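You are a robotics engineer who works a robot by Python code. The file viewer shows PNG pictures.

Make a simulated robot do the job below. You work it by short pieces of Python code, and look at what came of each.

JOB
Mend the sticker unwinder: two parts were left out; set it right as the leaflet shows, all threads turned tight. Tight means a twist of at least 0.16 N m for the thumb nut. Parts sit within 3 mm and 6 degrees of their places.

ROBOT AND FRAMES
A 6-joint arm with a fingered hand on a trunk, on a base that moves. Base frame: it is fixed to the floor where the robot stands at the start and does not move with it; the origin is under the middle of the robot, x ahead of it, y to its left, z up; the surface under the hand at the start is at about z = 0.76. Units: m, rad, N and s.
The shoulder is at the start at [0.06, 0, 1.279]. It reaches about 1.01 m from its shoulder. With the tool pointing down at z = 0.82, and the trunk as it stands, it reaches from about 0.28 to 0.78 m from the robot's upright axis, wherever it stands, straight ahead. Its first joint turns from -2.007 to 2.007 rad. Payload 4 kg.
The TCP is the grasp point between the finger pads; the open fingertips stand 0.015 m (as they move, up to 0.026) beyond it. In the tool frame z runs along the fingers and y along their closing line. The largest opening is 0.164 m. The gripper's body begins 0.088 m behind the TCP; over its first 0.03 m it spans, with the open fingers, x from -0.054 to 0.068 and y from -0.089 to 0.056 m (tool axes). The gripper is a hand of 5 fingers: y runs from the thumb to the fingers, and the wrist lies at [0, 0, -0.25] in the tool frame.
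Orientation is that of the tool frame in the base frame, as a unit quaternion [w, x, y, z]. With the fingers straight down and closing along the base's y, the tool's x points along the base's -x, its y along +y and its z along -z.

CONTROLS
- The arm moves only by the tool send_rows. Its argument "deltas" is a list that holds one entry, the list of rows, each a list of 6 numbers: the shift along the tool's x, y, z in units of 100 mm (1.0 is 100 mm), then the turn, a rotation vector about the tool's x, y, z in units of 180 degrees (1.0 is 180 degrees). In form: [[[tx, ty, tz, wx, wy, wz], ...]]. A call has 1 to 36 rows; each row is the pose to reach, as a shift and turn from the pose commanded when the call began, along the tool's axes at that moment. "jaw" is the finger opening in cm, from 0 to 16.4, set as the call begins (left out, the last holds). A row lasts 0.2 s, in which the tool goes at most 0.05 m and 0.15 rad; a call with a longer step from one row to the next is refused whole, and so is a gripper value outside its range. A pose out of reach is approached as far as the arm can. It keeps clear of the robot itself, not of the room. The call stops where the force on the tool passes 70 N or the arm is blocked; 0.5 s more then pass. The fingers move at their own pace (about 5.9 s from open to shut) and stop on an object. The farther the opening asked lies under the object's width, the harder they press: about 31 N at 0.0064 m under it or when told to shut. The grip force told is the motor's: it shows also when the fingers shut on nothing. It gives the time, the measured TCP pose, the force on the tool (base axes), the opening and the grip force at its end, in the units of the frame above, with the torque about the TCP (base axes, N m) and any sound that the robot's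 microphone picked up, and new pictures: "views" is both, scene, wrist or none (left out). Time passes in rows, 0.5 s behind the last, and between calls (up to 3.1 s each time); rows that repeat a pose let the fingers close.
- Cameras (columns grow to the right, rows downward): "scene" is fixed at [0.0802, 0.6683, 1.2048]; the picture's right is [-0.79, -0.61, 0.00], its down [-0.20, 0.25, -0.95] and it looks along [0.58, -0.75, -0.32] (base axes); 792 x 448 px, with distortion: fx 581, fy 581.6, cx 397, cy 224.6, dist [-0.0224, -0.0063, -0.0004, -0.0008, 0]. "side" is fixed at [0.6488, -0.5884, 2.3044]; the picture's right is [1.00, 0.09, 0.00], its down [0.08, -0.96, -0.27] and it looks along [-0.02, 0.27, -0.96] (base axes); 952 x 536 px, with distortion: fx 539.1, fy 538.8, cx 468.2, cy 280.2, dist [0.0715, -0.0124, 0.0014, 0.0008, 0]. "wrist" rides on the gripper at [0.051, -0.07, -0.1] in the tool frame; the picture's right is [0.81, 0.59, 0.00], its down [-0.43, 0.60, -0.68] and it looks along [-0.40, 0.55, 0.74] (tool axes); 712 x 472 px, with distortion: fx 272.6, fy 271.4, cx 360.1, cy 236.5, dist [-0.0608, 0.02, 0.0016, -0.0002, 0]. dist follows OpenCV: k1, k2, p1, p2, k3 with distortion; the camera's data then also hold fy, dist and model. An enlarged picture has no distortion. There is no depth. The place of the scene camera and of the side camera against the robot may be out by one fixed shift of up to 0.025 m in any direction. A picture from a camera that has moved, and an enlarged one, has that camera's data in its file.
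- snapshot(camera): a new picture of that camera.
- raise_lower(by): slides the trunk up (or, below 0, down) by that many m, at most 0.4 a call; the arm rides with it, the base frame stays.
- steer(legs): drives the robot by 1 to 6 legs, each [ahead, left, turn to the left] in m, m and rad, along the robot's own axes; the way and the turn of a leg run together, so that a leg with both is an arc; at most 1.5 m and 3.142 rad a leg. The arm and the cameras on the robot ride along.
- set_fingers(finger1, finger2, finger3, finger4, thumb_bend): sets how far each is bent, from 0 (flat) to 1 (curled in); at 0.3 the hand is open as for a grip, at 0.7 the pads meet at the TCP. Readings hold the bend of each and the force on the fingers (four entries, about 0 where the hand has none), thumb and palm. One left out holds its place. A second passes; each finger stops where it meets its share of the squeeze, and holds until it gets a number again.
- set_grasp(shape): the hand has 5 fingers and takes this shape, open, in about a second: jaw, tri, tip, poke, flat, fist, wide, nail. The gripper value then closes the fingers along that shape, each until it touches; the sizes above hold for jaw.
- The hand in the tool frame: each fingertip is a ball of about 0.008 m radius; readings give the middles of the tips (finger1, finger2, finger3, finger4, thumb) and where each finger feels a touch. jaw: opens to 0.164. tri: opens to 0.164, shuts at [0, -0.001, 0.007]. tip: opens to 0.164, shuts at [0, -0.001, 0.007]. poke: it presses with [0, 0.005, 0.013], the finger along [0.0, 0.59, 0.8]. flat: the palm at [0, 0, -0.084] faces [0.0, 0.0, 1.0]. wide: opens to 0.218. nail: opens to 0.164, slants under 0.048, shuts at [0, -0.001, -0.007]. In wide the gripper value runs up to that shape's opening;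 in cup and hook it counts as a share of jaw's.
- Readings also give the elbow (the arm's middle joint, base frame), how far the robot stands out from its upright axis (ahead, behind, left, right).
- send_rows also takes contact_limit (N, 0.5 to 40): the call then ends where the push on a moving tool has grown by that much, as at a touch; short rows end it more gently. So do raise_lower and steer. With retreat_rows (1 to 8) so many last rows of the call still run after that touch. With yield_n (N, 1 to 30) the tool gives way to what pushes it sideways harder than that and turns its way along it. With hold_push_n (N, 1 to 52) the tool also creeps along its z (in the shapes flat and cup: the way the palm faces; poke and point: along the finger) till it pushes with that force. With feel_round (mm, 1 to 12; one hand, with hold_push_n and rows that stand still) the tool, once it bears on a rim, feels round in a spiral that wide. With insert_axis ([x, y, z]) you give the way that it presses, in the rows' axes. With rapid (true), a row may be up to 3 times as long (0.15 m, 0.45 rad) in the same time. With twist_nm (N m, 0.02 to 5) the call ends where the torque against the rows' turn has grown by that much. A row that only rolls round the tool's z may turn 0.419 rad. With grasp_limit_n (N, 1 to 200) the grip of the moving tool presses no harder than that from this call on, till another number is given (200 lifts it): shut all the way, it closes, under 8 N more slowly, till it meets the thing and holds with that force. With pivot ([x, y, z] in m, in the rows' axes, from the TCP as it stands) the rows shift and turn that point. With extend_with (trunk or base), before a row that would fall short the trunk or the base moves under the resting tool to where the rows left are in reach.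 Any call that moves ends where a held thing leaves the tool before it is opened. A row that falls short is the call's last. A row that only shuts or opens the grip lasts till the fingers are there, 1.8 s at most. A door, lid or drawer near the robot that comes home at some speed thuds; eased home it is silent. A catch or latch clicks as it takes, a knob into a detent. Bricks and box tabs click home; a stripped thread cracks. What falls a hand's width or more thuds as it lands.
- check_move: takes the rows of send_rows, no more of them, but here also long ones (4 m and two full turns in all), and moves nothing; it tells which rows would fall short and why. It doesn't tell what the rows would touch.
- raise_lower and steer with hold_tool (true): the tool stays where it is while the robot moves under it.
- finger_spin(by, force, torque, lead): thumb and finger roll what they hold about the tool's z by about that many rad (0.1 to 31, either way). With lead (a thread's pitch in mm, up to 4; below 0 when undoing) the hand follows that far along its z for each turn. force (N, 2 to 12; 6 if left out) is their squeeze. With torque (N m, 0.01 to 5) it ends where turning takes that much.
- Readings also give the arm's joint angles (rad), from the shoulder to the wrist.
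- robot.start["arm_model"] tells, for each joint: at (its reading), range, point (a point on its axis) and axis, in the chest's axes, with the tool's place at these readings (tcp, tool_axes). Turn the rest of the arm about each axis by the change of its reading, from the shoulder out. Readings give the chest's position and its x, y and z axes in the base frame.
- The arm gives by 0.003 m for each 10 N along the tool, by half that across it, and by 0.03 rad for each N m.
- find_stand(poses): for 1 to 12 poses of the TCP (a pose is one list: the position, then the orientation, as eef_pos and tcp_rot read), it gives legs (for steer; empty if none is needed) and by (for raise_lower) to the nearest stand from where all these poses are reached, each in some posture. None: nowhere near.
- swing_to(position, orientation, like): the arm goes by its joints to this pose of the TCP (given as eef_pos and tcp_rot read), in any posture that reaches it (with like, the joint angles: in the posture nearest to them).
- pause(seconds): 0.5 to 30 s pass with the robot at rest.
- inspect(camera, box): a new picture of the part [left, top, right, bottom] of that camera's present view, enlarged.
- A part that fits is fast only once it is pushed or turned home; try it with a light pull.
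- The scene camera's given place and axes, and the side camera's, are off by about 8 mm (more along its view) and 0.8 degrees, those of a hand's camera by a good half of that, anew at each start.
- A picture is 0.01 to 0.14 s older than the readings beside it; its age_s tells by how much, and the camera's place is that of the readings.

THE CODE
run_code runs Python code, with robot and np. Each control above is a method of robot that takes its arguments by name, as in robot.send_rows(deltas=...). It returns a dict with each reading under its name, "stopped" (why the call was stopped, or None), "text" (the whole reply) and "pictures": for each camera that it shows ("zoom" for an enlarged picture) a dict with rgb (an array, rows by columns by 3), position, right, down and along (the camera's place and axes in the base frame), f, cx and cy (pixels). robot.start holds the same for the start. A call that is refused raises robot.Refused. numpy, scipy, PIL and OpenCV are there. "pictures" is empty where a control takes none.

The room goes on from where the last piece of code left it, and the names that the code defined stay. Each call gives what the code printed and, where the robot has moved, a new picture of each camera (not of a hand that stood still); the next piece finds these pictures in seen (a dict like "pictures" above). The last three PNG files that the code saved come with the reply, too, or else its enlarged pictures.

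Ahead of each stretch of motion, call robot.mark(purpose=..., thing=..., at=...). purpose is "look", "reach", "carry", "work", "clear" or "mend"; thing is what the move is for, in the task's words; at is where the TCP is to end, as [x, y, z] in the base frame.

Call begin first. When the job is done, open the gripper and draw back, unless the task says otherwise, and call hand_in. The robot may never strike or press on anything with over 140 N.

Request:
begin()

```text
The code runs in /workdir/runs/start0.
time_s: 0.0
eef_pos: [0.5097, -0.0943, 1.0504]
tcp_rot: [-0.001, 0.0, 1.0, 0.0]
ft_force: [-0.1, 0.2, -1.0]
wrist_torque: [0.02, -0.02, 0.01]
width: 0.164
gripper_force: 0.0
shape: jaw
bend: [0.3, 0.3, 0.3, 0.3, 0.3]
finger forces: [0.1, 0.1, 0.0, 0.1, 0.1, 0.0]
fingertips: [[0.0846, -0.0275, 0.0064], [0.0532, 0.073, 0.0075], [-0.0532, 0.0726, 0.007], [-0.0847, -0.0284, 0.0064], [-0.0011, -0.0895, 0.007]]
joint angles: [0.206, 0.398, 0.0, 2.058, 0.0, 0.686, -1.777]
elbow: [0.2288, -0.0343, 1.591]
trunk travel left (down, up): [-0.807, 0.183]
robot x, y, heading: [-0.0011, 0.0009, 0.004]
stands out: [0.607, 0.308, 0.308, 0.308]
chest position: [0.0022, 0.0008, 1.2791]
chest axes: [[1.0, 0.0, -0.0013], [0.0, 1.0, -0.0005], [0.0013, 0.0005, 1.0]]
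at 0 s; pictures: scene, wrist, side
```

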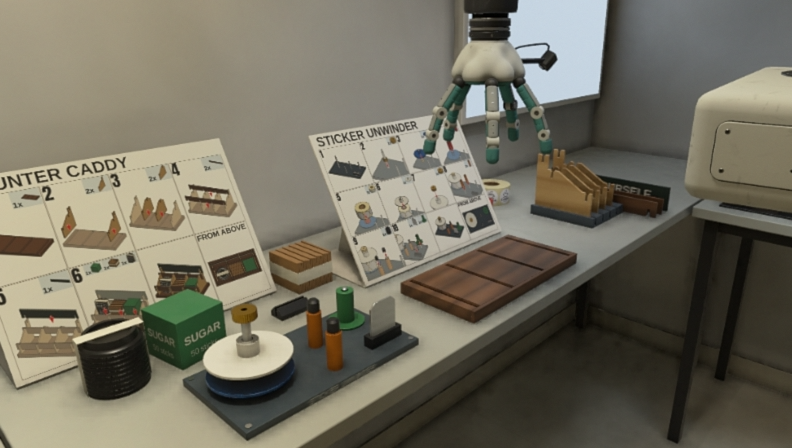

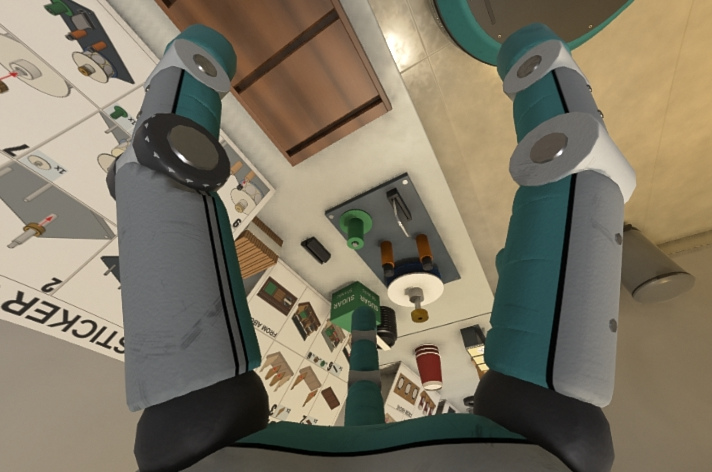

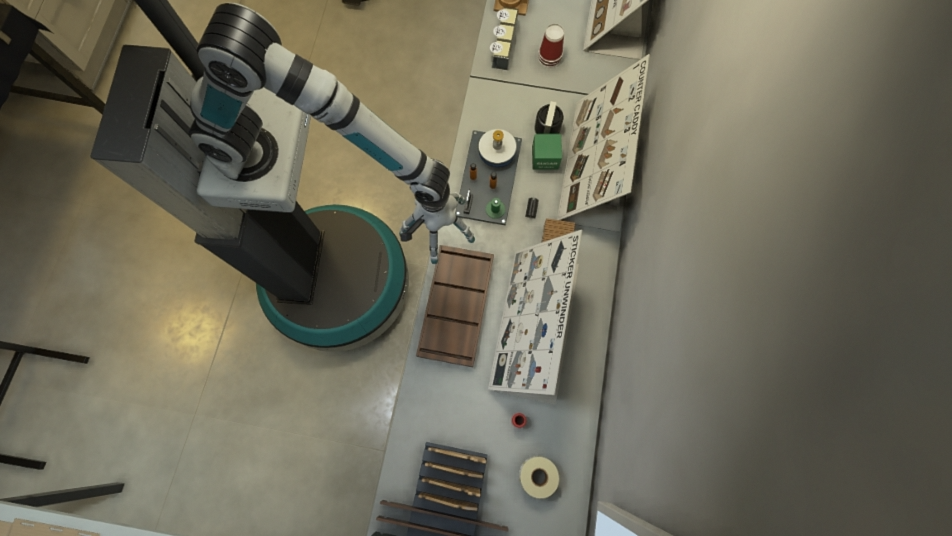

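```python
from PIL import Image
import os, json
print(os.getcwd())
def save(p,name):
    Image.fromarray(np.asarray(p['rgb']).astype(np.uint8)).save(name)
def zoom(cam,box,name=None):
    r=robot.inspect(camera=cam,box=box)
    p=r['pictures']['zoom']
    if name: save(p,name)
    return p
print(robot.start.keys())
for k,p in robot.start['pictures'].items():
    print(k,{a:(b if a!='rgb' else b.shape) for a,b in p.items()})
print(robot.start['arm_model'])
z=zoom('scene',[300,105,510,295],'a.png')
print({a:(b if a!='rgb' else b.shape) for a,b in z.items()})
z=zoom('side',[470,225,600,405],'b.png')
z=zoom('scene',[170,270,430,448],'c.png')
```

```text
/workdir/runs/start0
dict_keys(['stopped', 'text', 'time_s', 'eef_pos', 'tcp_rot', 'ft_force', 'wrist_torque', 'width', 'gripper_force', 'shape', 'bend', 'finger forces', 'fingertips', 'joint angles', 'elbow', 'trunk travel left (down, up)', 'robot x, y, heading', 'stands out', 'chest position', 'chest axes', 'pictures', 'arm_model'])
scene {'position': array([0.0802, 0.6683, 1.2048]), 'right': array([-0.7894, -0.6139,  0.    ]), 'down': array([-0.1971,  0.2535, -0.947 ]), 'along': array([ 0.5814, -0.7476, -0.3211]), 'f': 581.0, 'cx': 397.0, 'cy': 224.6, 'fy': 581.6, 'dist': array([-0.0224, -0.0063, -0.0004, -0.0008,  0.    ]), 'model': 'radial', 'age_s': 0.018, 'rgb': (448, 792, 3)}
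wrist {'position': array([ 0.4608, -0.1649,  1.1515]), 'right': array([-8.085e-01,  5.884e-01, -5.000e-04]), 'down': array([0.4332, 0.5959, 0.6762]), 'along': array([ 0.3983,  0.5466, -0.7367]), 'f': 272.6, 'cx': 360.1, 'cy': 236.5, 'fy': 271.4, 'dist': array([-0.0608,  0.02  ,  0.0016, -0.0002,  0.    ]), 'model': 'radial', 'age_s': 0.026, 'rgb': (472, 712, 3)}
side {'position': array([ 0.6488, -0.5884,  2.3044]), 'right': array([0.9963, 0.0861, 0.    ]), 'down': array([ 0.0829, -0.9591, -0.2706]), 'along': array([-0.0233,  0.2696, -0.9627]), 'f': 539.1, 'cx': 468.2, 'cy': 280.2, 'fy': 538.8, 'dist': array([ 0.0715, -0.0124,  0.0014,  0.0008,  0.    ]), 'model': 'radial', 'age_s': 0.05, 'rgb': (536, 952, 3)}
{'at': [0.2063, 0.39759, 0.0, 2.05722, 0.0, 0.68644, -1.77727], 'range': [[-1.95477, 1.95477], [-0.31416, 2.70526], [0.0, 0.0], [0.03491, 2.56563], [-2.86234, 2.86234], [-1.41372, 1.41372], [-3.00197, 3.00197]], 'point': [[0.0585, -0.0006, -0.0996], [0.0583, -0.0006, 0.0004], [0.0983, -0.0091, 0.098], [0.2268, -0.0361, 0.3108], [0.3367, -0.0591, 0.2356], [0.5075, -0.0947, 0.0232], [0.5076, -0.0946, -0.0468]], 'axis': [[0.0013, 0.0005, -1.0], [0.2049, 0.9788, 0.0007], [0.0, 0.0, 0.0], [0.2049, 0.9788, 0.0007], [0.6216, -0.1295, -0.7726], [0.2049, 0.9788, 0.0008], [0.0016, 0.0004, -1.0]], 'slides': [False, False, False, False, False, False, False], 'tcp': [0.5079, -0.0946, -0.2268], 'tool_axes': [[-1.0, -0.0001, -0.0016], [-0.0001, 1.0, 0.0004], [0.0016, 0.0004, -1.0]]}
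{'position': array([0.0802, 0.6683, 1.2048]), 'right': array([-0.7894, -0.6139,  0.    ]), 'down': array([-0.1971,  0.2535, -0.947 ]), 'along': array([ 0.5814, -0.7476, -0.3211]), 'f': 1366.3, 'cx': 376.8, 'cy': 281.3, 'age_s': 0.018, 'rgb': (447, 792, 3)}
at 0 s; pictures: a.png, b.png, c.png
```

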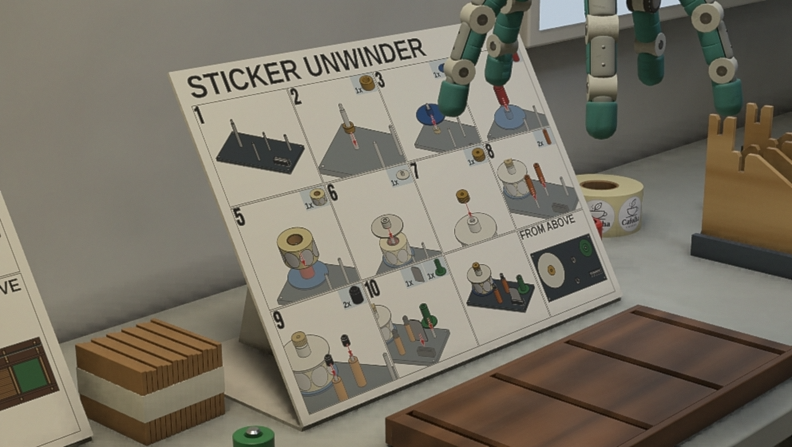

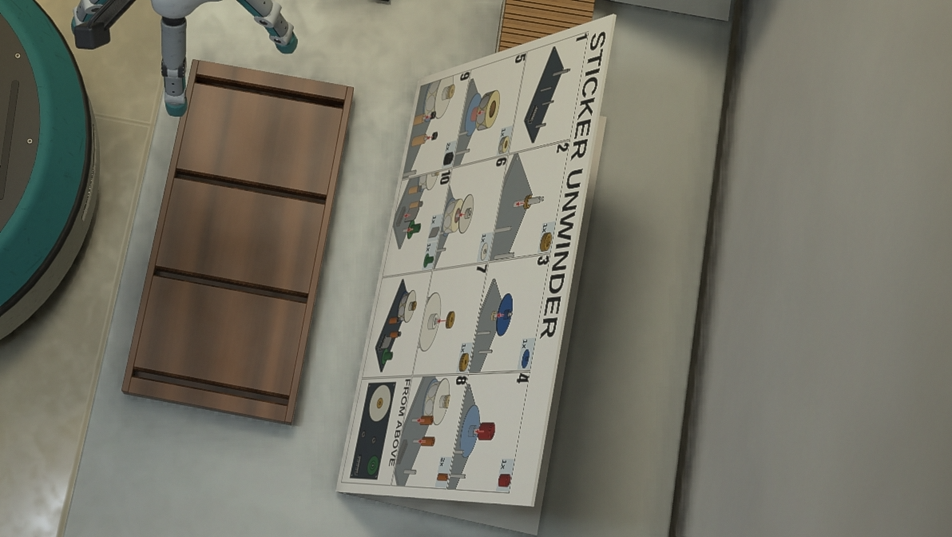

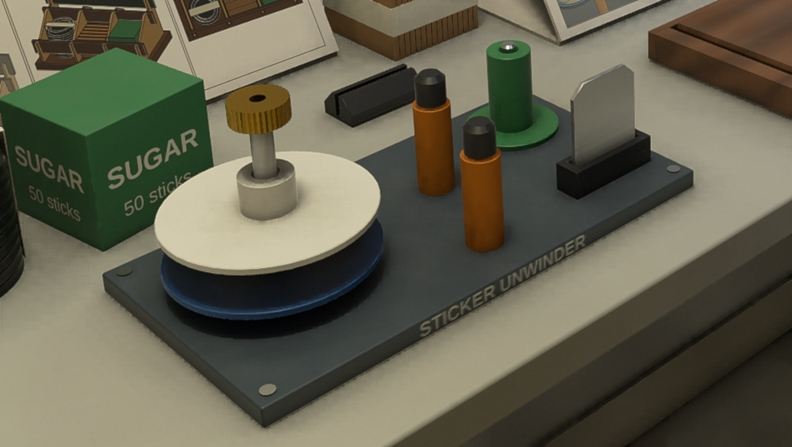

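```python
z=zoom('scene',[310,125,442,200],'a.png')
z=zoom('scene',[325,165,457,240],'b.png')
z=zoom('scene',[345,215,477,290],'c.png')
```

```text
at 0 s; pictures: a.png, b.png, c.png
```

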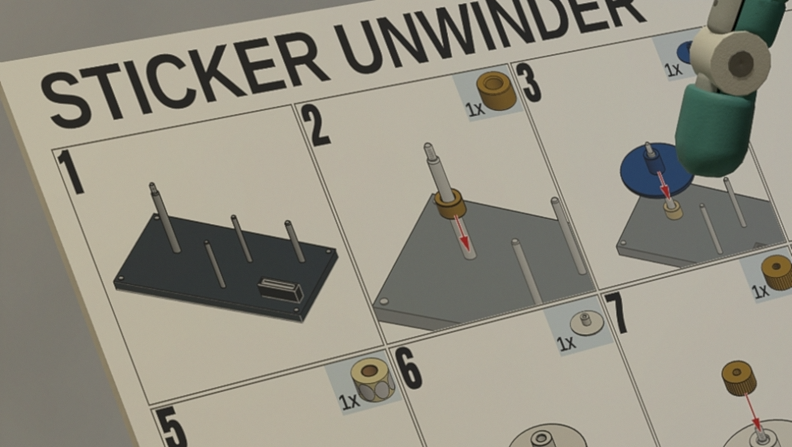

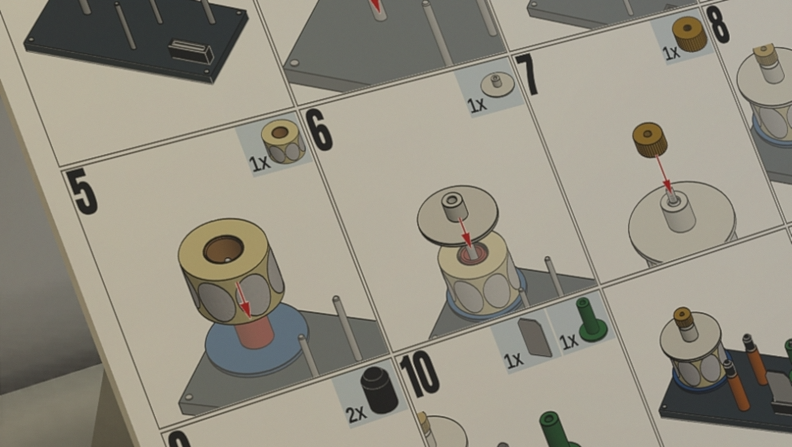

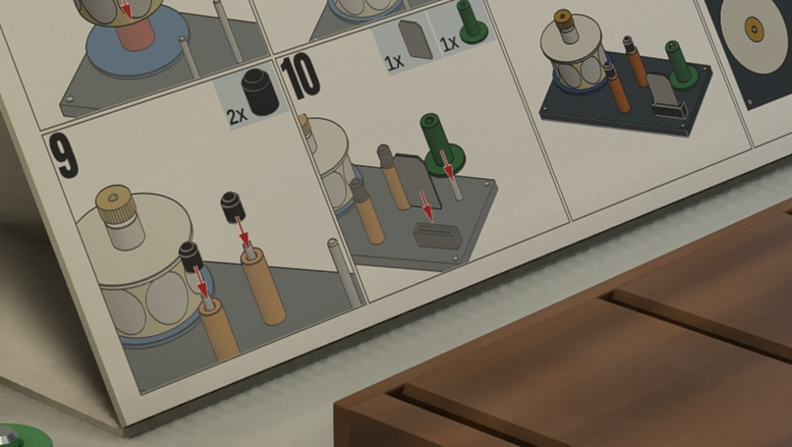

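```python
z=zoom('scene',[390,125,522,200],'a.png')
z=zoom('scene',[400,175,532,250],'b.png')
z=zoom('side',[470,400,620,510],'c.png')
```

```text
at 0 s; pictures: a.png, b.png, c.png
```

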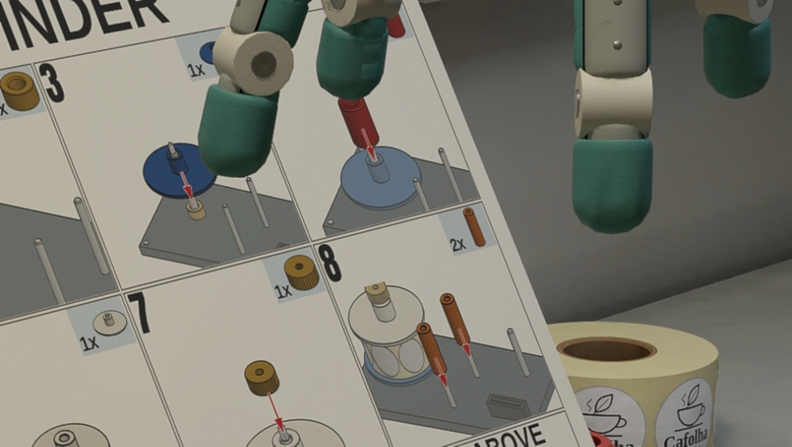

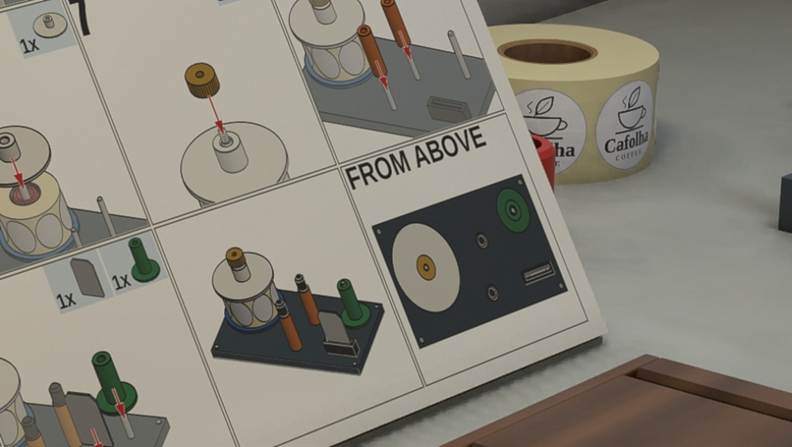

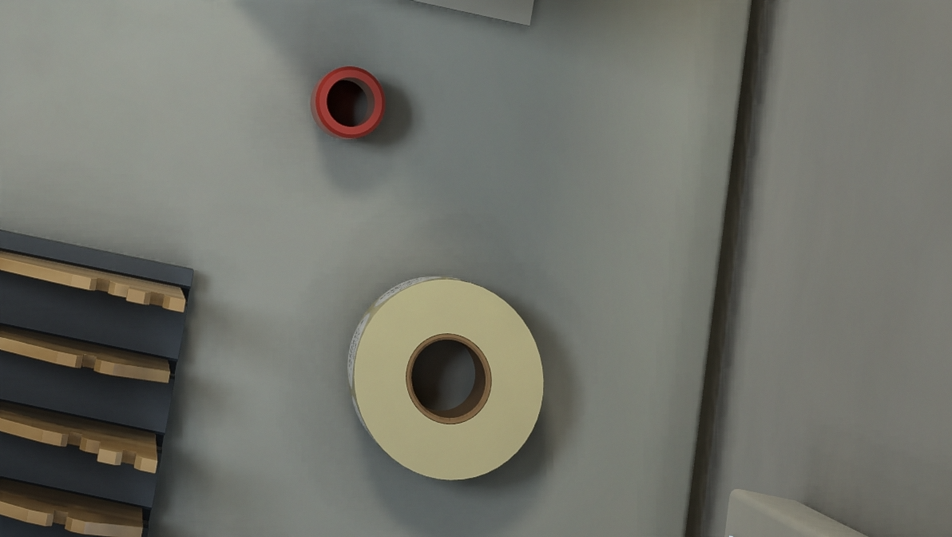

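```python
zs1=zoom('scene',[180,295,320,405],'a.png')
zt1=zoom('side',[440,120,580,230],'b.png')
z=zoom('side',[400,30,700,300],'c.png')
for z in (zs1,zt1): print({a:(b if a!='rgb' else b.shape) for a,b in z.items()})
```

```text
{'position': array([0.0802, 0.6683, 1.2048]), 'right': array([-0.7894, -0.6139,  0.    ]), 'down': array([-0.1971,  0.2535, -0.947 ]), 'along': array([ 0.5814, -0.7476, -0.3211]), 'f': 2343.4, 'cx': 990.9, 'cy': -284.0, 'age_s': 0.018, 'rgb': (447, 792, 3)}
{'position': array([ 0.6488, -0.5884,  2.3044]), 'right': array([0.9963, 0.0861, 0.    ]), 'down': array([ 0.0829, -0.9591, -0.2706]), 'along': array([-0.0233,  0.2696, -0.9627]), 'f': 2645.6, 'cx': 271.8, 'cy': 782.5, 'age_s': 0.05, 'rgb': (537, 952, 3)}
at 0 s; pictures: a.png, b.png, c.png
```

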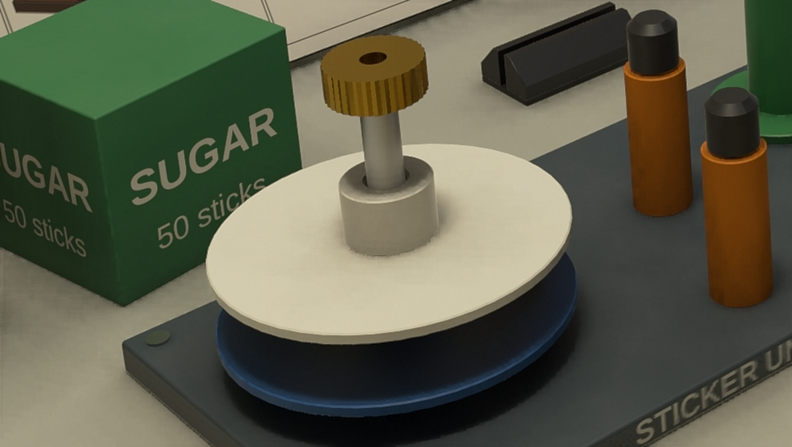

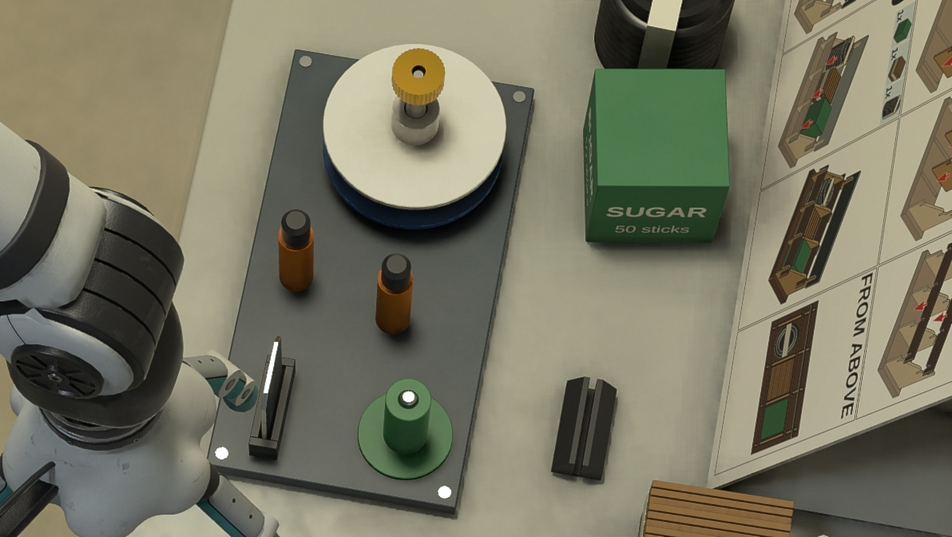

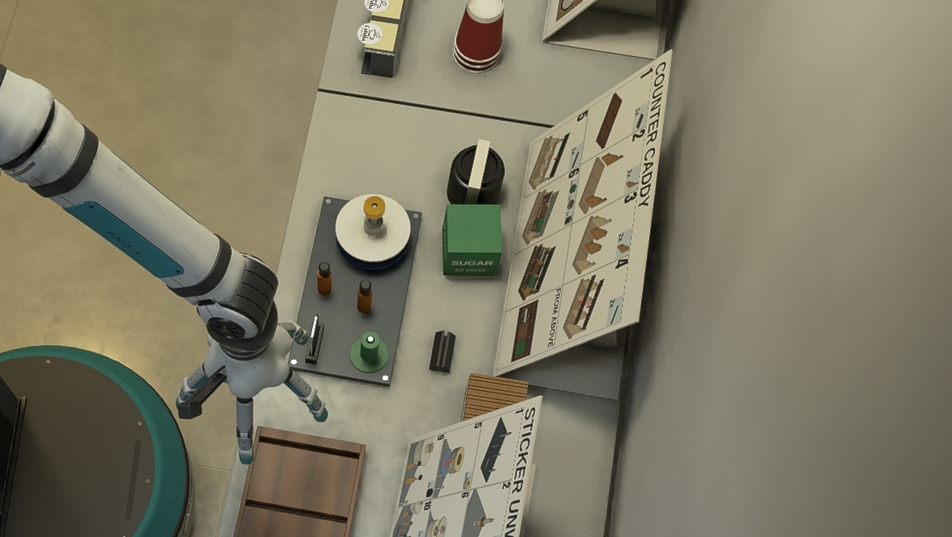

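```python
import cv2
from scipy.spatial.transform import Rotation as Rot
from scipy.optimize import least_squares
np.set_printoptions(precision=4,suppress=True,linewidth=160)
def Kof(p):
    return np.array([[p['f'],0,p['cx']],[0,p.get('fy',p['f']),p['cy']],[0,0,1.]]), np.array(p.get('dist',np.zeros(5)),float)
def Rof(p):
    M=np.array([p['right'],p['down'],p['along']]).T
    U,S,V=np.linalg.svd(M); return U@V
def nrm(p,uv):
    K,d=Kof(p)
    x=cv2.undistortPoints(np.array([[uv]],float),K,d)[0,0]
    return np.array([x[0],x[1],1.])
def ray(p,uv):
    v=Rof(p)@nrm(p,uv); return np.array(p['position']),v/np.linalg.norm(v)
def onz(p,uv,z):
    o,v=ray(p,uv); return o+v*(z-o[2])/v[2]
def proj(p,X):
    K,d=Kof(p); Xc=(np.atleast_2d(X)-p['position'])@Rof(p)
    return cv2.projectPoints(Xc.astype(float),np.zeros(3),np.zeros(3),K,d)[0][:,0]
def tri(*obs):
    A=np.zeros((3,3));b=np.zeros(3);rs=[]
    for p,uv in obs:
        o,v=ray(p,uv);P=np.eye(3)-np.outer(v,v);A+=P;b+=P@o;rs.append((o,P))
    X=np.linalg.solve(A,b)
    return X,[round(float(np.linalg.norm(P@(X-o))),4) for o,P in rs]
def q2R(q): return Rot.from_quat([q[1],q[2],q[3],q[0]]).as_matrix()
def R2q(R):
    q=Rot.from_matrix(R).as_quat(); return [q[3],q[0],q[1],q[2]]
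S0=robot.start['pictures']
print('nut top',tri((zs1,(373,58)),(zt1,(418.5,71))))
print('cap1',tri((zs1,(730,95)),(zt1,(295,218))))
print('cap2',tri((zs1,(651,17)),(zt1,(396,263))))
zw1=zoom('wrist',[310,160,480,335],'a.png')
print({a:(b if a!='rgb' else b.shape) for a,b in zw1.items()})
zs2=zoom('scene',[170,270,430,448],'b.png')
zt2=zoom('side',[385,170,505,275],'c.png')
print(robot.start['text'])
```

```text
nut top (array([0.6572, 0.2638, 0.8647]), [0.0105, 0.0105])
cap1 (array([0.5881, 0.1745, 0.8362]), [0.0109, 0.0109])
cap2 (array([0.652 , 0.149 , 0.8362]), [0.0112, 0.0112])
{'position': array([ 0.4608, -0.1649,  1.1515]), 'right': array([-0.8085,  0.5884, -0.0005]), 'down': array([0.4332, 0.5959, 0.6762]), 'along': array([ 0.3983,  0.5466, -0.7367]), 'f': 723.9, 'cx': 261.0, 'cy': 207.7, 'age_s': 0.026, 'rgb': (475, 712, 3)}
time_s: 0.0
eef_pos: [0.5097, -0.0943, 1.0504]
tcp_rot: [-0.001, 0.0, 1.0, 0.0]
ft_force: [-0.1, 0.2, -1.0]
wrist_torque: [0.02, -0.02, 0.01]
width: 0.164
gripper_force: 0.0
shape: jaw
bend: [0.3, 0.3, 0.3, 0.3, 0.3]
finger forces: [0.1, 0.1, 0.0, 0.1, 0.1, 0.0]
fingertips: [[0.0846, -0.0275, 0.0064], [0.0532, 0.073, 0.0075], [-0.0532, 0.0726, 0.007], [-0.0847, -0.0284, 0.0064], [-0.0011, -0.0895, 0.007]]
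joint angles: [0.206, 0.398, 0.0, 2.058, 0.0, 0.686, -1.777]
elbow: [0.2288, -0.0343, 1.591]
trunk travel left (down, up): [-0.807, 0.183]
robot x, y, heading: [-0.0011, 0.0009, 0.004]
stands out: [0.607, 0.308, 0.308, 0.308]
chest position: [0.0022, 0.0008, 1.2791]
chest axes: [[1.0, 0.0, -0.0013], [0.0, 1.0, -0.0005], [0.0013, 0.0005, 1.0]]
at 0 s; pictures: a.png, b.png, c.png
```

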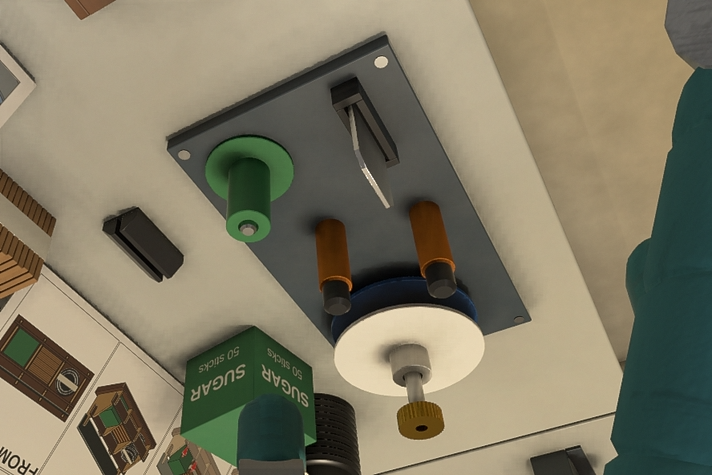

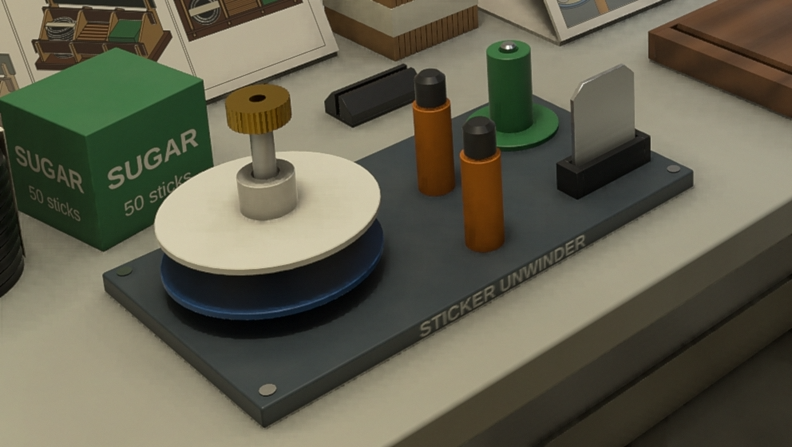

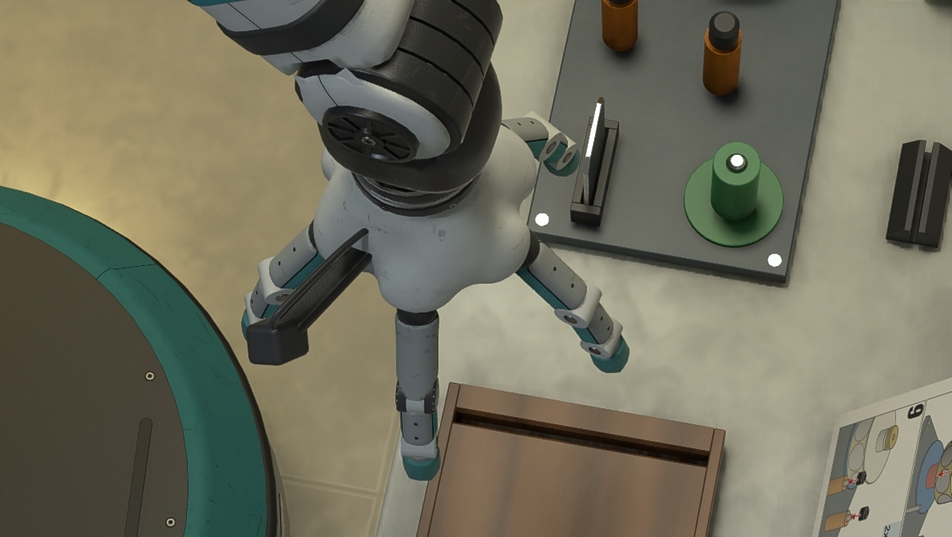

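```python
zs3=zoom('scene',[410,80,570,175],'a.png')
zt3=zoom('side',[400,235,520,375],'b.png')
zs4=zoom('scene',[390,220,590,335],'c.png')
st=robot.start
Rt=q2R(st['tcp_rot']); tips=np.array(st['eef_pos'])+np.array(st['fingertips'])@Rt.T
print(tips)
print(proj(zs3,tips)); print(proj(zt2,tips)); print(proj(S0['wrist'],tips))
```

```text
[[ 0.4251 -0.1218  1.0442]
 [ 0.4565 -0.0213  1.043 ]
 [ 0.5629 -0.0217  1.0433]
 [ 0.5944 -0.1227  1.0438]
 [ 0.5108 -0.1838  1.0434]]
[[645.952  304.1681]
 [395.7357 347.8301]
 [ 94.773  303.552 ]
 [188.5882 247.4631]
 [489.5048 250.2427]]
[[219.3606 306.453 ]
 [307.2294 123.5186]
 [520.2989 140.9995]
 [565.4391 336.5774]
 [380.8492 441.9426]]
[[520.7106  53.1345]
 [510.5881 254.2166]
 [362.5277 313.2668]
 [216.7009 254.1507]
 [208.8285  53.4533]]
at 0 s; pictures: a.png, b.png, c.png
```

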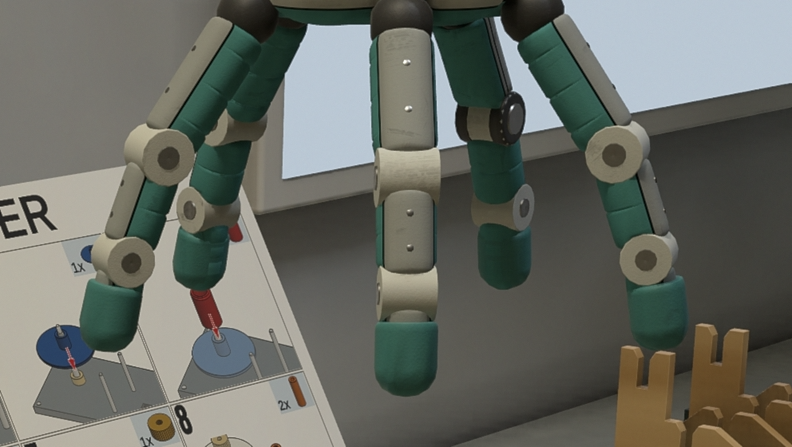

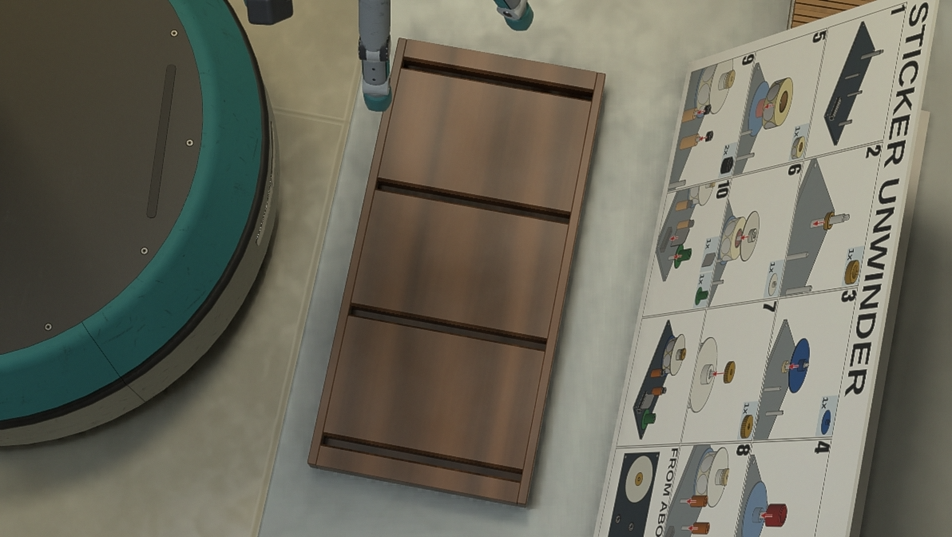

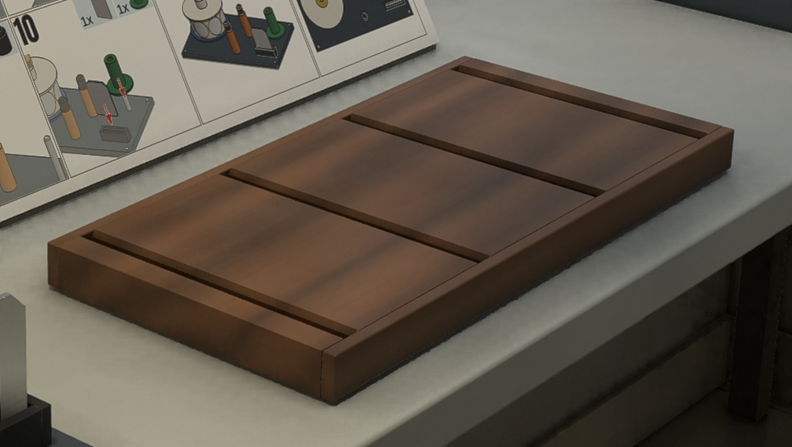

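```python
zw2=zoom('wrist',[250,60,430,180],'a.png')
zw3=zoom('wrist',[150,0,290,100],'b.png')
zw4=zoom('wrist',[460,0,600,100],'c.png')
print(proj(zw3,tips[4]),proj(zw4,tips[0]),proj(zw1,tips[2]))
```

```text
[[308.0667 252.6325]] [[313.2222 251.2804]] [[267.4836 413.1599]]
at 0 s; pictures: a.png, b.png, c.png
```

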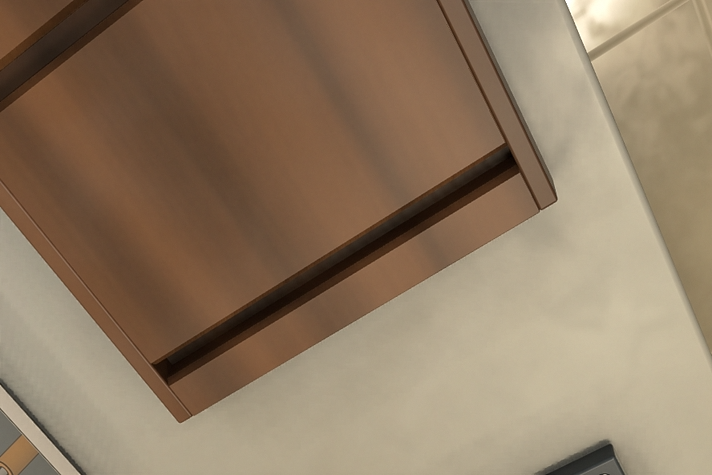

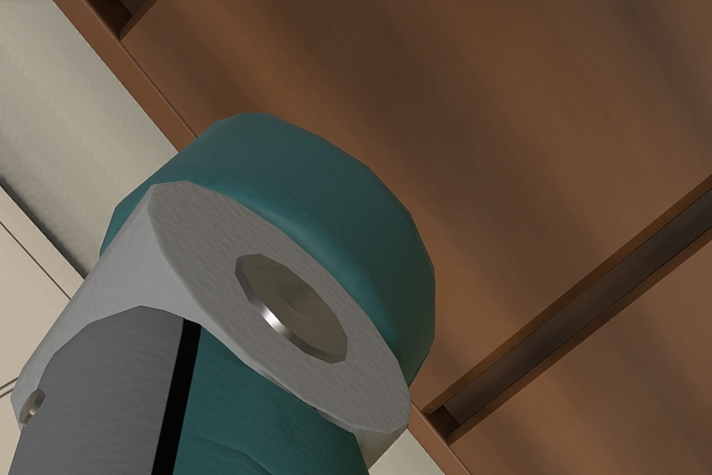

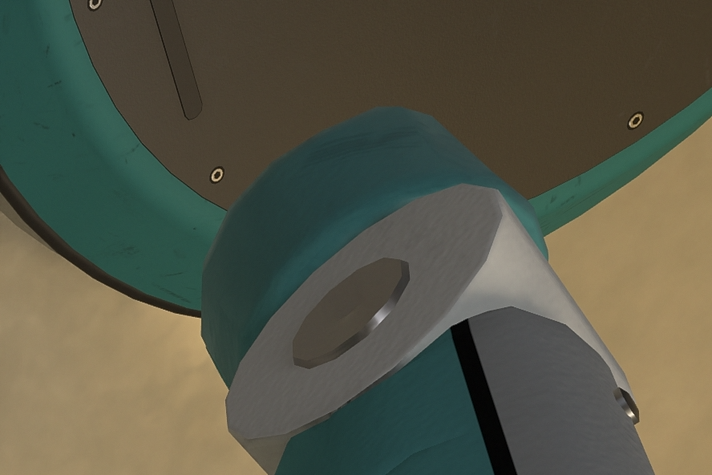

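```python
# observation: (cam, picture, uv, point name or fixed xyz, sigma px)
OBS=[]
def ob(cam,p,uv,pt,s=1.5): OBS.append((cam,p,nrm(p,uv),pt,s/p['f']))
for i,uv in enumerate([(659,324),(406,367),(108,325),(199,266),(505,265)]): ob('scene',zs3,uv,tips[i],3)
for i,uv in [(3,(611,355)),(4,(421,462)),(0,(259,326)),(2,(562,160))]: ob('side',zt2,uv,tips[i],3)
ob('wrist',zw1,(270,425),tips[2],5)
for n,l in dict(A=[('side',zt1,(305,61)),('scene',zs2,(267,389)),('wrist',zw1,(519,319))],
 B=[('side',zt1,(519,97)),('scene',zs2,(124,271))],
 C=[('side',zt1,(222,453)),('scene',zs2,(673,169)),('wrist',zw1,(381,62))],
 D=[('side',zt1,(444.5,492)),('wrist',zw1,(184,154))],
 G=[('side',zt1,(408.5,397)),('scene',zs2,(508,45)),('wrist',zw1,(247,230))],
 nut=[('side',zt1,(418.5,71)),('scene',zs1,(373,58)),('wrist',zw1,(422,427))],
 cap1=[('side',zt1,(295,218)),('scene',zs1,(730,95)),('wrist',zw1,(442,289))],
 cap2=[('side',zt1,(396,263)),('scene',zs1,(651,17)),('wrist',zw1,(338,305))],
 b1=[('side',zt3,(398,39)),('scene',zs4,(334,353)),('wrist',zw2,(555,202))],
 b2=[('side',zt3,(606,74)),('scene',zs4,(48,242)),('wrist',zw2,(180,423))],
 b3=[('side',zt3,(526,505)),('scene',zs4,(465,56))],
 b4=[('side',zt3,(308,465)),('scene',zs4,(734,129))]).items():
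    for c,p,uv in l: ob(c,p,uv,n,1.2)
CAMS=['scene','side','wrist']
CAL={c:np.zeros(6) for c in CAMS}
def cal(p,c):
    R=Rof(p);d=CAL[c]
    R2=R@Rot.from_rotvec(d[3:]).as_matrix()
    q=dict(p);q['position']=np.array(p['position'])+R@d[:3];q['right'],q['down'],q['along']=R2.T
    return q
LEVEL=[['A','B','C','D'],['b1','b2','b3','b4'],['cap1','cap2']]
PTS={}
def solve(verbose=True):
    names=sorted({o[3] for o in OBS if isinstance(o[3],str)})
    x0=[CAL[c] for c in CAMS]
    Rs=[Rof(o[1]) for o in OBS]
    for n in names:
        A=np.zeros((3,3));b=np.zeros(3)
        for o,R in zip(OBS,Rs):
            if isinstance(o[3],str) and o[3]==n:
                v=R@o[2];v/=np.linalg.norm(v);P=np.eye(3)-np.outer(v,v);A+=P;b+=P@o[1]['position']
        x0.append(np.linalg.solve(A,b))
    x0=np.concatenate(x0)
    def res(x):
        C={c:x[6*i:6*i+6] for i,c in enumerate(CAMS)};P={n:x[18+3*i:21+3*i] for i,n in enumerate(names)}
        CR={c:Rot.from_rotvec(C[c][3:]).as_matrix() for c in CAMS}
        r=[]
        for (c,p,m,pt,s),R in zip(OBS,Rs):
            X=P[pt] if isinstance(pt,str) else pt
            Xc=CR[c].T@(R.T@(X-p['position'])-C[c][:3])
            r+=list((Xc[:2]/Xc[2]-m[:2])/s)
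        for c in CAMS:
            r+=list(C[c][:3]/(0.003 if c=='wrist' else 0.015))+list(C[c][3:]/(0.006 if c=='wrist' else 0.012))
        for L in LEVEL:
            z=np.array([P[n][2] for n in L]); r+=list((z-z.mean())/0.0003)
        return np.array(r)
    s=least_squares(res,x0,loss='soft_l1',x_scale=0.01)
    cov=np.linalg.inv(s.jac.T@s.jac);sd=np.sqrt(np.diag(cov))
    for i,c in enumerate(CAMS):
        CAL[c]=s.x[6*i:6*i+6]
        if verbose: print(c,CAL[c],sd[6*i:6*i+6])
    for i,n in enumerate(names):
        PTS[n]=s.x[18+3*i:21+3*i]
        if verbose: print(n,PTS[n],sd[18+3*i:21+3*i])
    r=res(s.x)[:2*len(OBS)].reshape(-1,2)
    print('rms',np.sqrt((r**2).mean()),[(i,OBS[i][0],OBS[i][3] if isinstance(OBS[i][3],str) else 'fix',r[i].round(1)) for i in range(len(OBS)) if abs(r[i]).max()>2])
solve()
zt5=zoom('side',[470,400,620,510])
zs5=zoom('scene',[440,160,572,235],'a.png')
```

```text
scene [ 0.0058 -0.0081 -0.0034 -0.0017 -0.0126  0.0081] [0.0038 0.0025 0.0049 0.0028 0.0043 0.0027]
side [-0.0056 -0.0037  0.0158  0.0049 -0.0119  0.0032] [0.0067 0.0062 0.0079 0.0047 0.0047 0.0041]
wrist [-0.0005 -0.0018  0.0005 -0.0004 -0.0017 -0.0013] [0.0014 0.0018 0.0014 0.0039 0.0045 0.0039]
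A [0.566  0.3343 0.7756] [0.002  0.0026 0.0018]
B [0.7053 0.3193 0.7755] [0.0023 0.0027 0.0018]
C [0.5374 0.0581 0.7756] [0.0013 0.0016 0.0018]
D [0.6764 0.0431 0.7756] [0.0017 0.0016 0.0018]
G [0.6497 0.0786 0.8331] [0.0015 0.0016 0.0016]
b1 [ 0.4945 -0.0525  0.7875] [0.001  0.0013 0.0016]
b2 [ 0.6551 -0.0685  0.7874] [0.0015 0.0014 0.0016]
b3 [ 0.6218 -0.4011  0.7875] [0.002  0.0024 0.0017]
b4 [ 0.4613 -0.3855  0.7874] [0.0017 0.0024 0.0017]
cap1 [0.573  0.182  0.8487] [0.0014 0.0019 0.0014]
cap2 [0.6356 0.1576 0.8488] [0.0015 0.0018 0.0014]
nut [0.6396 0.271  0.8781] [0.0018 0.0023 0.0013]
rms 0.5059483950873147 [(31, 'wrist', 'cap2', array([-0.1,  2.4]))]
at 0 s; pictures: a.png
```

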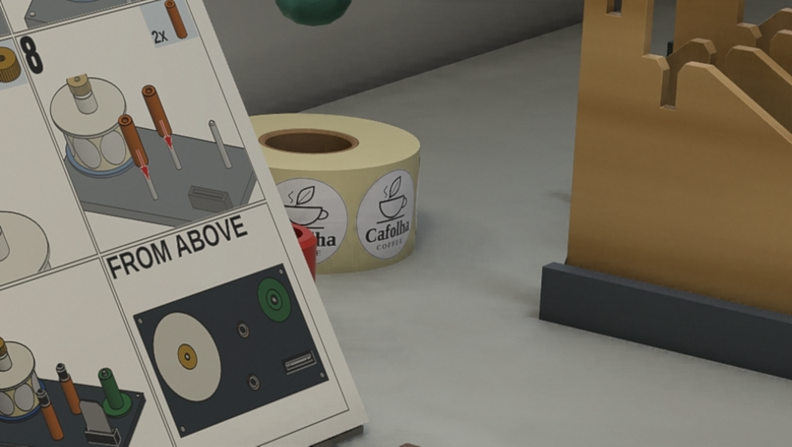

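```python
sc=lambda p:cal(p,'scene'); sd_=lambda p:cal(p,'side'); wr=lambda p:cal(p,'wrist')
roll_top,e=tri((sc(zs5),(309,141)),(sd_(zt5),(448.5,379)));print('roll top',roll_top,e)
p=sd_(zt5)
d=lambda p,a,b,z:np.linalg.norm(onz(p,a,z)-onz(p,b,z))
print('roll D',d(p,(354,379),(543,379),roll_top[2]),'core out',d(p,(406,379),(491,379),roll_top[2]),'in',d(p,(412,379),(486,379),roll_top[2]))
for z in (0.79,0.80,0.81): print('hub',onz(p,(350,102),z),d(p,(315,102),(385,102),z),d(p,(327,102),(373,102),z),proj(sc(zs5),onz(p,(350,102),z)))
# axis-symmetric measures
def axm(p,uv,xy):
    o,v=ray(p,uv); t=((np.array(xy[:2])-o[:2])@v[:2])/(v[:2]@v[:2]); X=o+t*v
    return round(float(np.linalg.norm(X[:2]-xy[:2])),4),round(float(X[2]),4)
def front(p,uv,xy,r):
    o,v=ray(p,uv); a=v[:2]@v[:2]; w=o[:2]-xy[:2]; b=w@v[:2]; c=w@w-r*r
    t=(-b-np.sqrt(b*b-a*c))/a; return round(float((o+t*v)[2]),4)
N=PTS['nut'];p=sc(zs1)
for n,uv in dict(nutL=(320,66),nutR=(427,55),shL=(362,135),shR=(402,135),bossL=(339,185),bossR=(436,175),discL=(206,262),discR=(572,208),blueL=(217,335),blueR=(577,280)).items(): print(n,axm(p,uv,N))
print('nut top front',front(p,(376,82),N,0.015),'nut bottom',front(p,(378,116),N,0.015))
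print('boss top',front(p,(390,205),N,0.014),'boss bottom',front(p,(394,254),N,0.014))
print('disc top',front(p,(400,329),N,0.0545),front(p,(400,338),N,0.0545),'blue',front(p,(405,402),N,0.0545),front(p,(405,412),N,0.0545))
# table height: board's bottom corner
print('table',axm(sc(zs4),(335,404),PTS['b1']),axm(sc(zs4),(50,288),PTS['b2']),axm(sc(zs4),(730,170),PTS['b4']))
p=sd_(S0['side'])
for n,uv,z in [('edge1',(470,78),.762),('edge2',(380,480),.762),('edge3',(405,350),.762),('leafBL',(515,253),.762),('leafBR',(489,389),.762),('wall1',(622,230),.762),('wall2',(593,500),.762),('clip',(532,207),.775),('rackA',(488,455),.78),('rackB',(426,443),.78),('seam',(580,94),.762)]: print(n,onz(p,uv,z))
print('leaf top L',tri((sc(S0['scene']),(309,136)),(p,(581,230))))
print('leaf top R',onz(p,(555,394),0.985))
print('caddy leaf top R',tri((sc(S0['scene']),(219,138)),(p,(631,193))))
print('sugar',tri((sc(zs1),(96,119)),(sd_(zt1),(595,70))),tri((sc(zs1),(285,28)),(sd_(zt1),(595,185))))
```

```text
roll top [ 0.8144 -0.667   0.8138] [0.0004, 0.0004]
roll D 0.09800615657219346 core out 0.04407683702911918 in 0.03837260948969958
hub [ 0.7565 -0.5316  0.79  ] 0.0379329068951987 0.02492733847386884 [[266.577 286.466]]
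hub [ 0.7558 -0.5319  0.8   ] 0.03768004515685512 0.02476117219095781 [[269.4984 263.3381]]
hub [ 0.755  -0.5323  0.81  ] 0.03742718341851154 0.02459500590804701 [[272.4339 240.0982]]
nutL (0.016, 0.878)
nutR (0.0164, 0.8767)
shL (0.0058, 0.8519)
shR (0.0064, 0.8499)
bossL (0.0144, 0.8357)
bossR (0.0155, 0.8341)
discL (0.0568, 0.8183)
discR (0.0574, 0.817)
blueL (0.0565, 0.7917)
blueR (0.0571, 0.79)
nut top front 0.8771 nut bottom 0.8655
boss top 0.8335 boss bottom 0.816
disc top 0.8142 0.8111 blue 0.7886 0.7851
table (0.0009, 0.7644) (0.0007, 0.7641) (0.0, 0.7649)
edge1 [0.5323 0.5403 0.762 ]
edge2 [ 0.401 -0.713  0.762]
edge3 [ 0.4249 -0.367   0.762 ]
leafBL [ 0.7181 -0.0508  0.762 ]
leafBR [ 0.6707 -0.455   0.762 ]
wall1 [1.0321 0.0478 0.762 ]
wall2 [ 0.9599 -0.7111  0.762 ]
clip [0.7593 0.0958 0.775 ]
rackA [ 0.6803 -0.6267  0.78  ]
rackB [ 0.5134 -0.611   0.78  ]
seam [0.8914 0.5065 0.762 ]
leaf top L (array([ 0.8652, -0.0677,  1.0245]), [0.0006, 0.0006])
leaf top R [ 0.8222 -0.4712  0.985 ]
caddy leaf top R (array([0.9866, 0.0421, 1.0248]), [0.0006, 0.0006])
sugar (array([0.7486, 0.3058, 0.8358]), [0.0001, 0.0001]) (array([0.7531, 0.2267, 0.8367]), [0.0006, 0.0006])
at 0 s; pictures: none, as the robot has not moved
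```

```python
z=zoom('scene',[300,180,792,448],'a.png')
z=zoom('side',[500,330,570,400],'b.png')
z=zoom('side',[80,0,480,380],'c.png')
def Rz(yaw):  # tool down, tool y along base y turned by yaw about base z
    return Rot.from_euler('z',yaw).as_matrix()@np.diag([-1.,1,-1])
poses=[[0.64,0.271,0.83]+R2q(Rz(0)),[0.64,0.271,0.96]+R2q(Rz(0)),[0.755,-0.532,0.80]+R2q(Rz(0)),[0.814,-0.667,0.79]+R2q(Rz(0))]
r=robot.find_stand(poses=[[float(a) for a in p] for p in poses]);print(r['text'])
```

```text
legs: [[0.375, -0.225, 0.0]]
by: -0.1
at 0 s; pictures: scene, wrist, side, a.png, b.png, c.png
```

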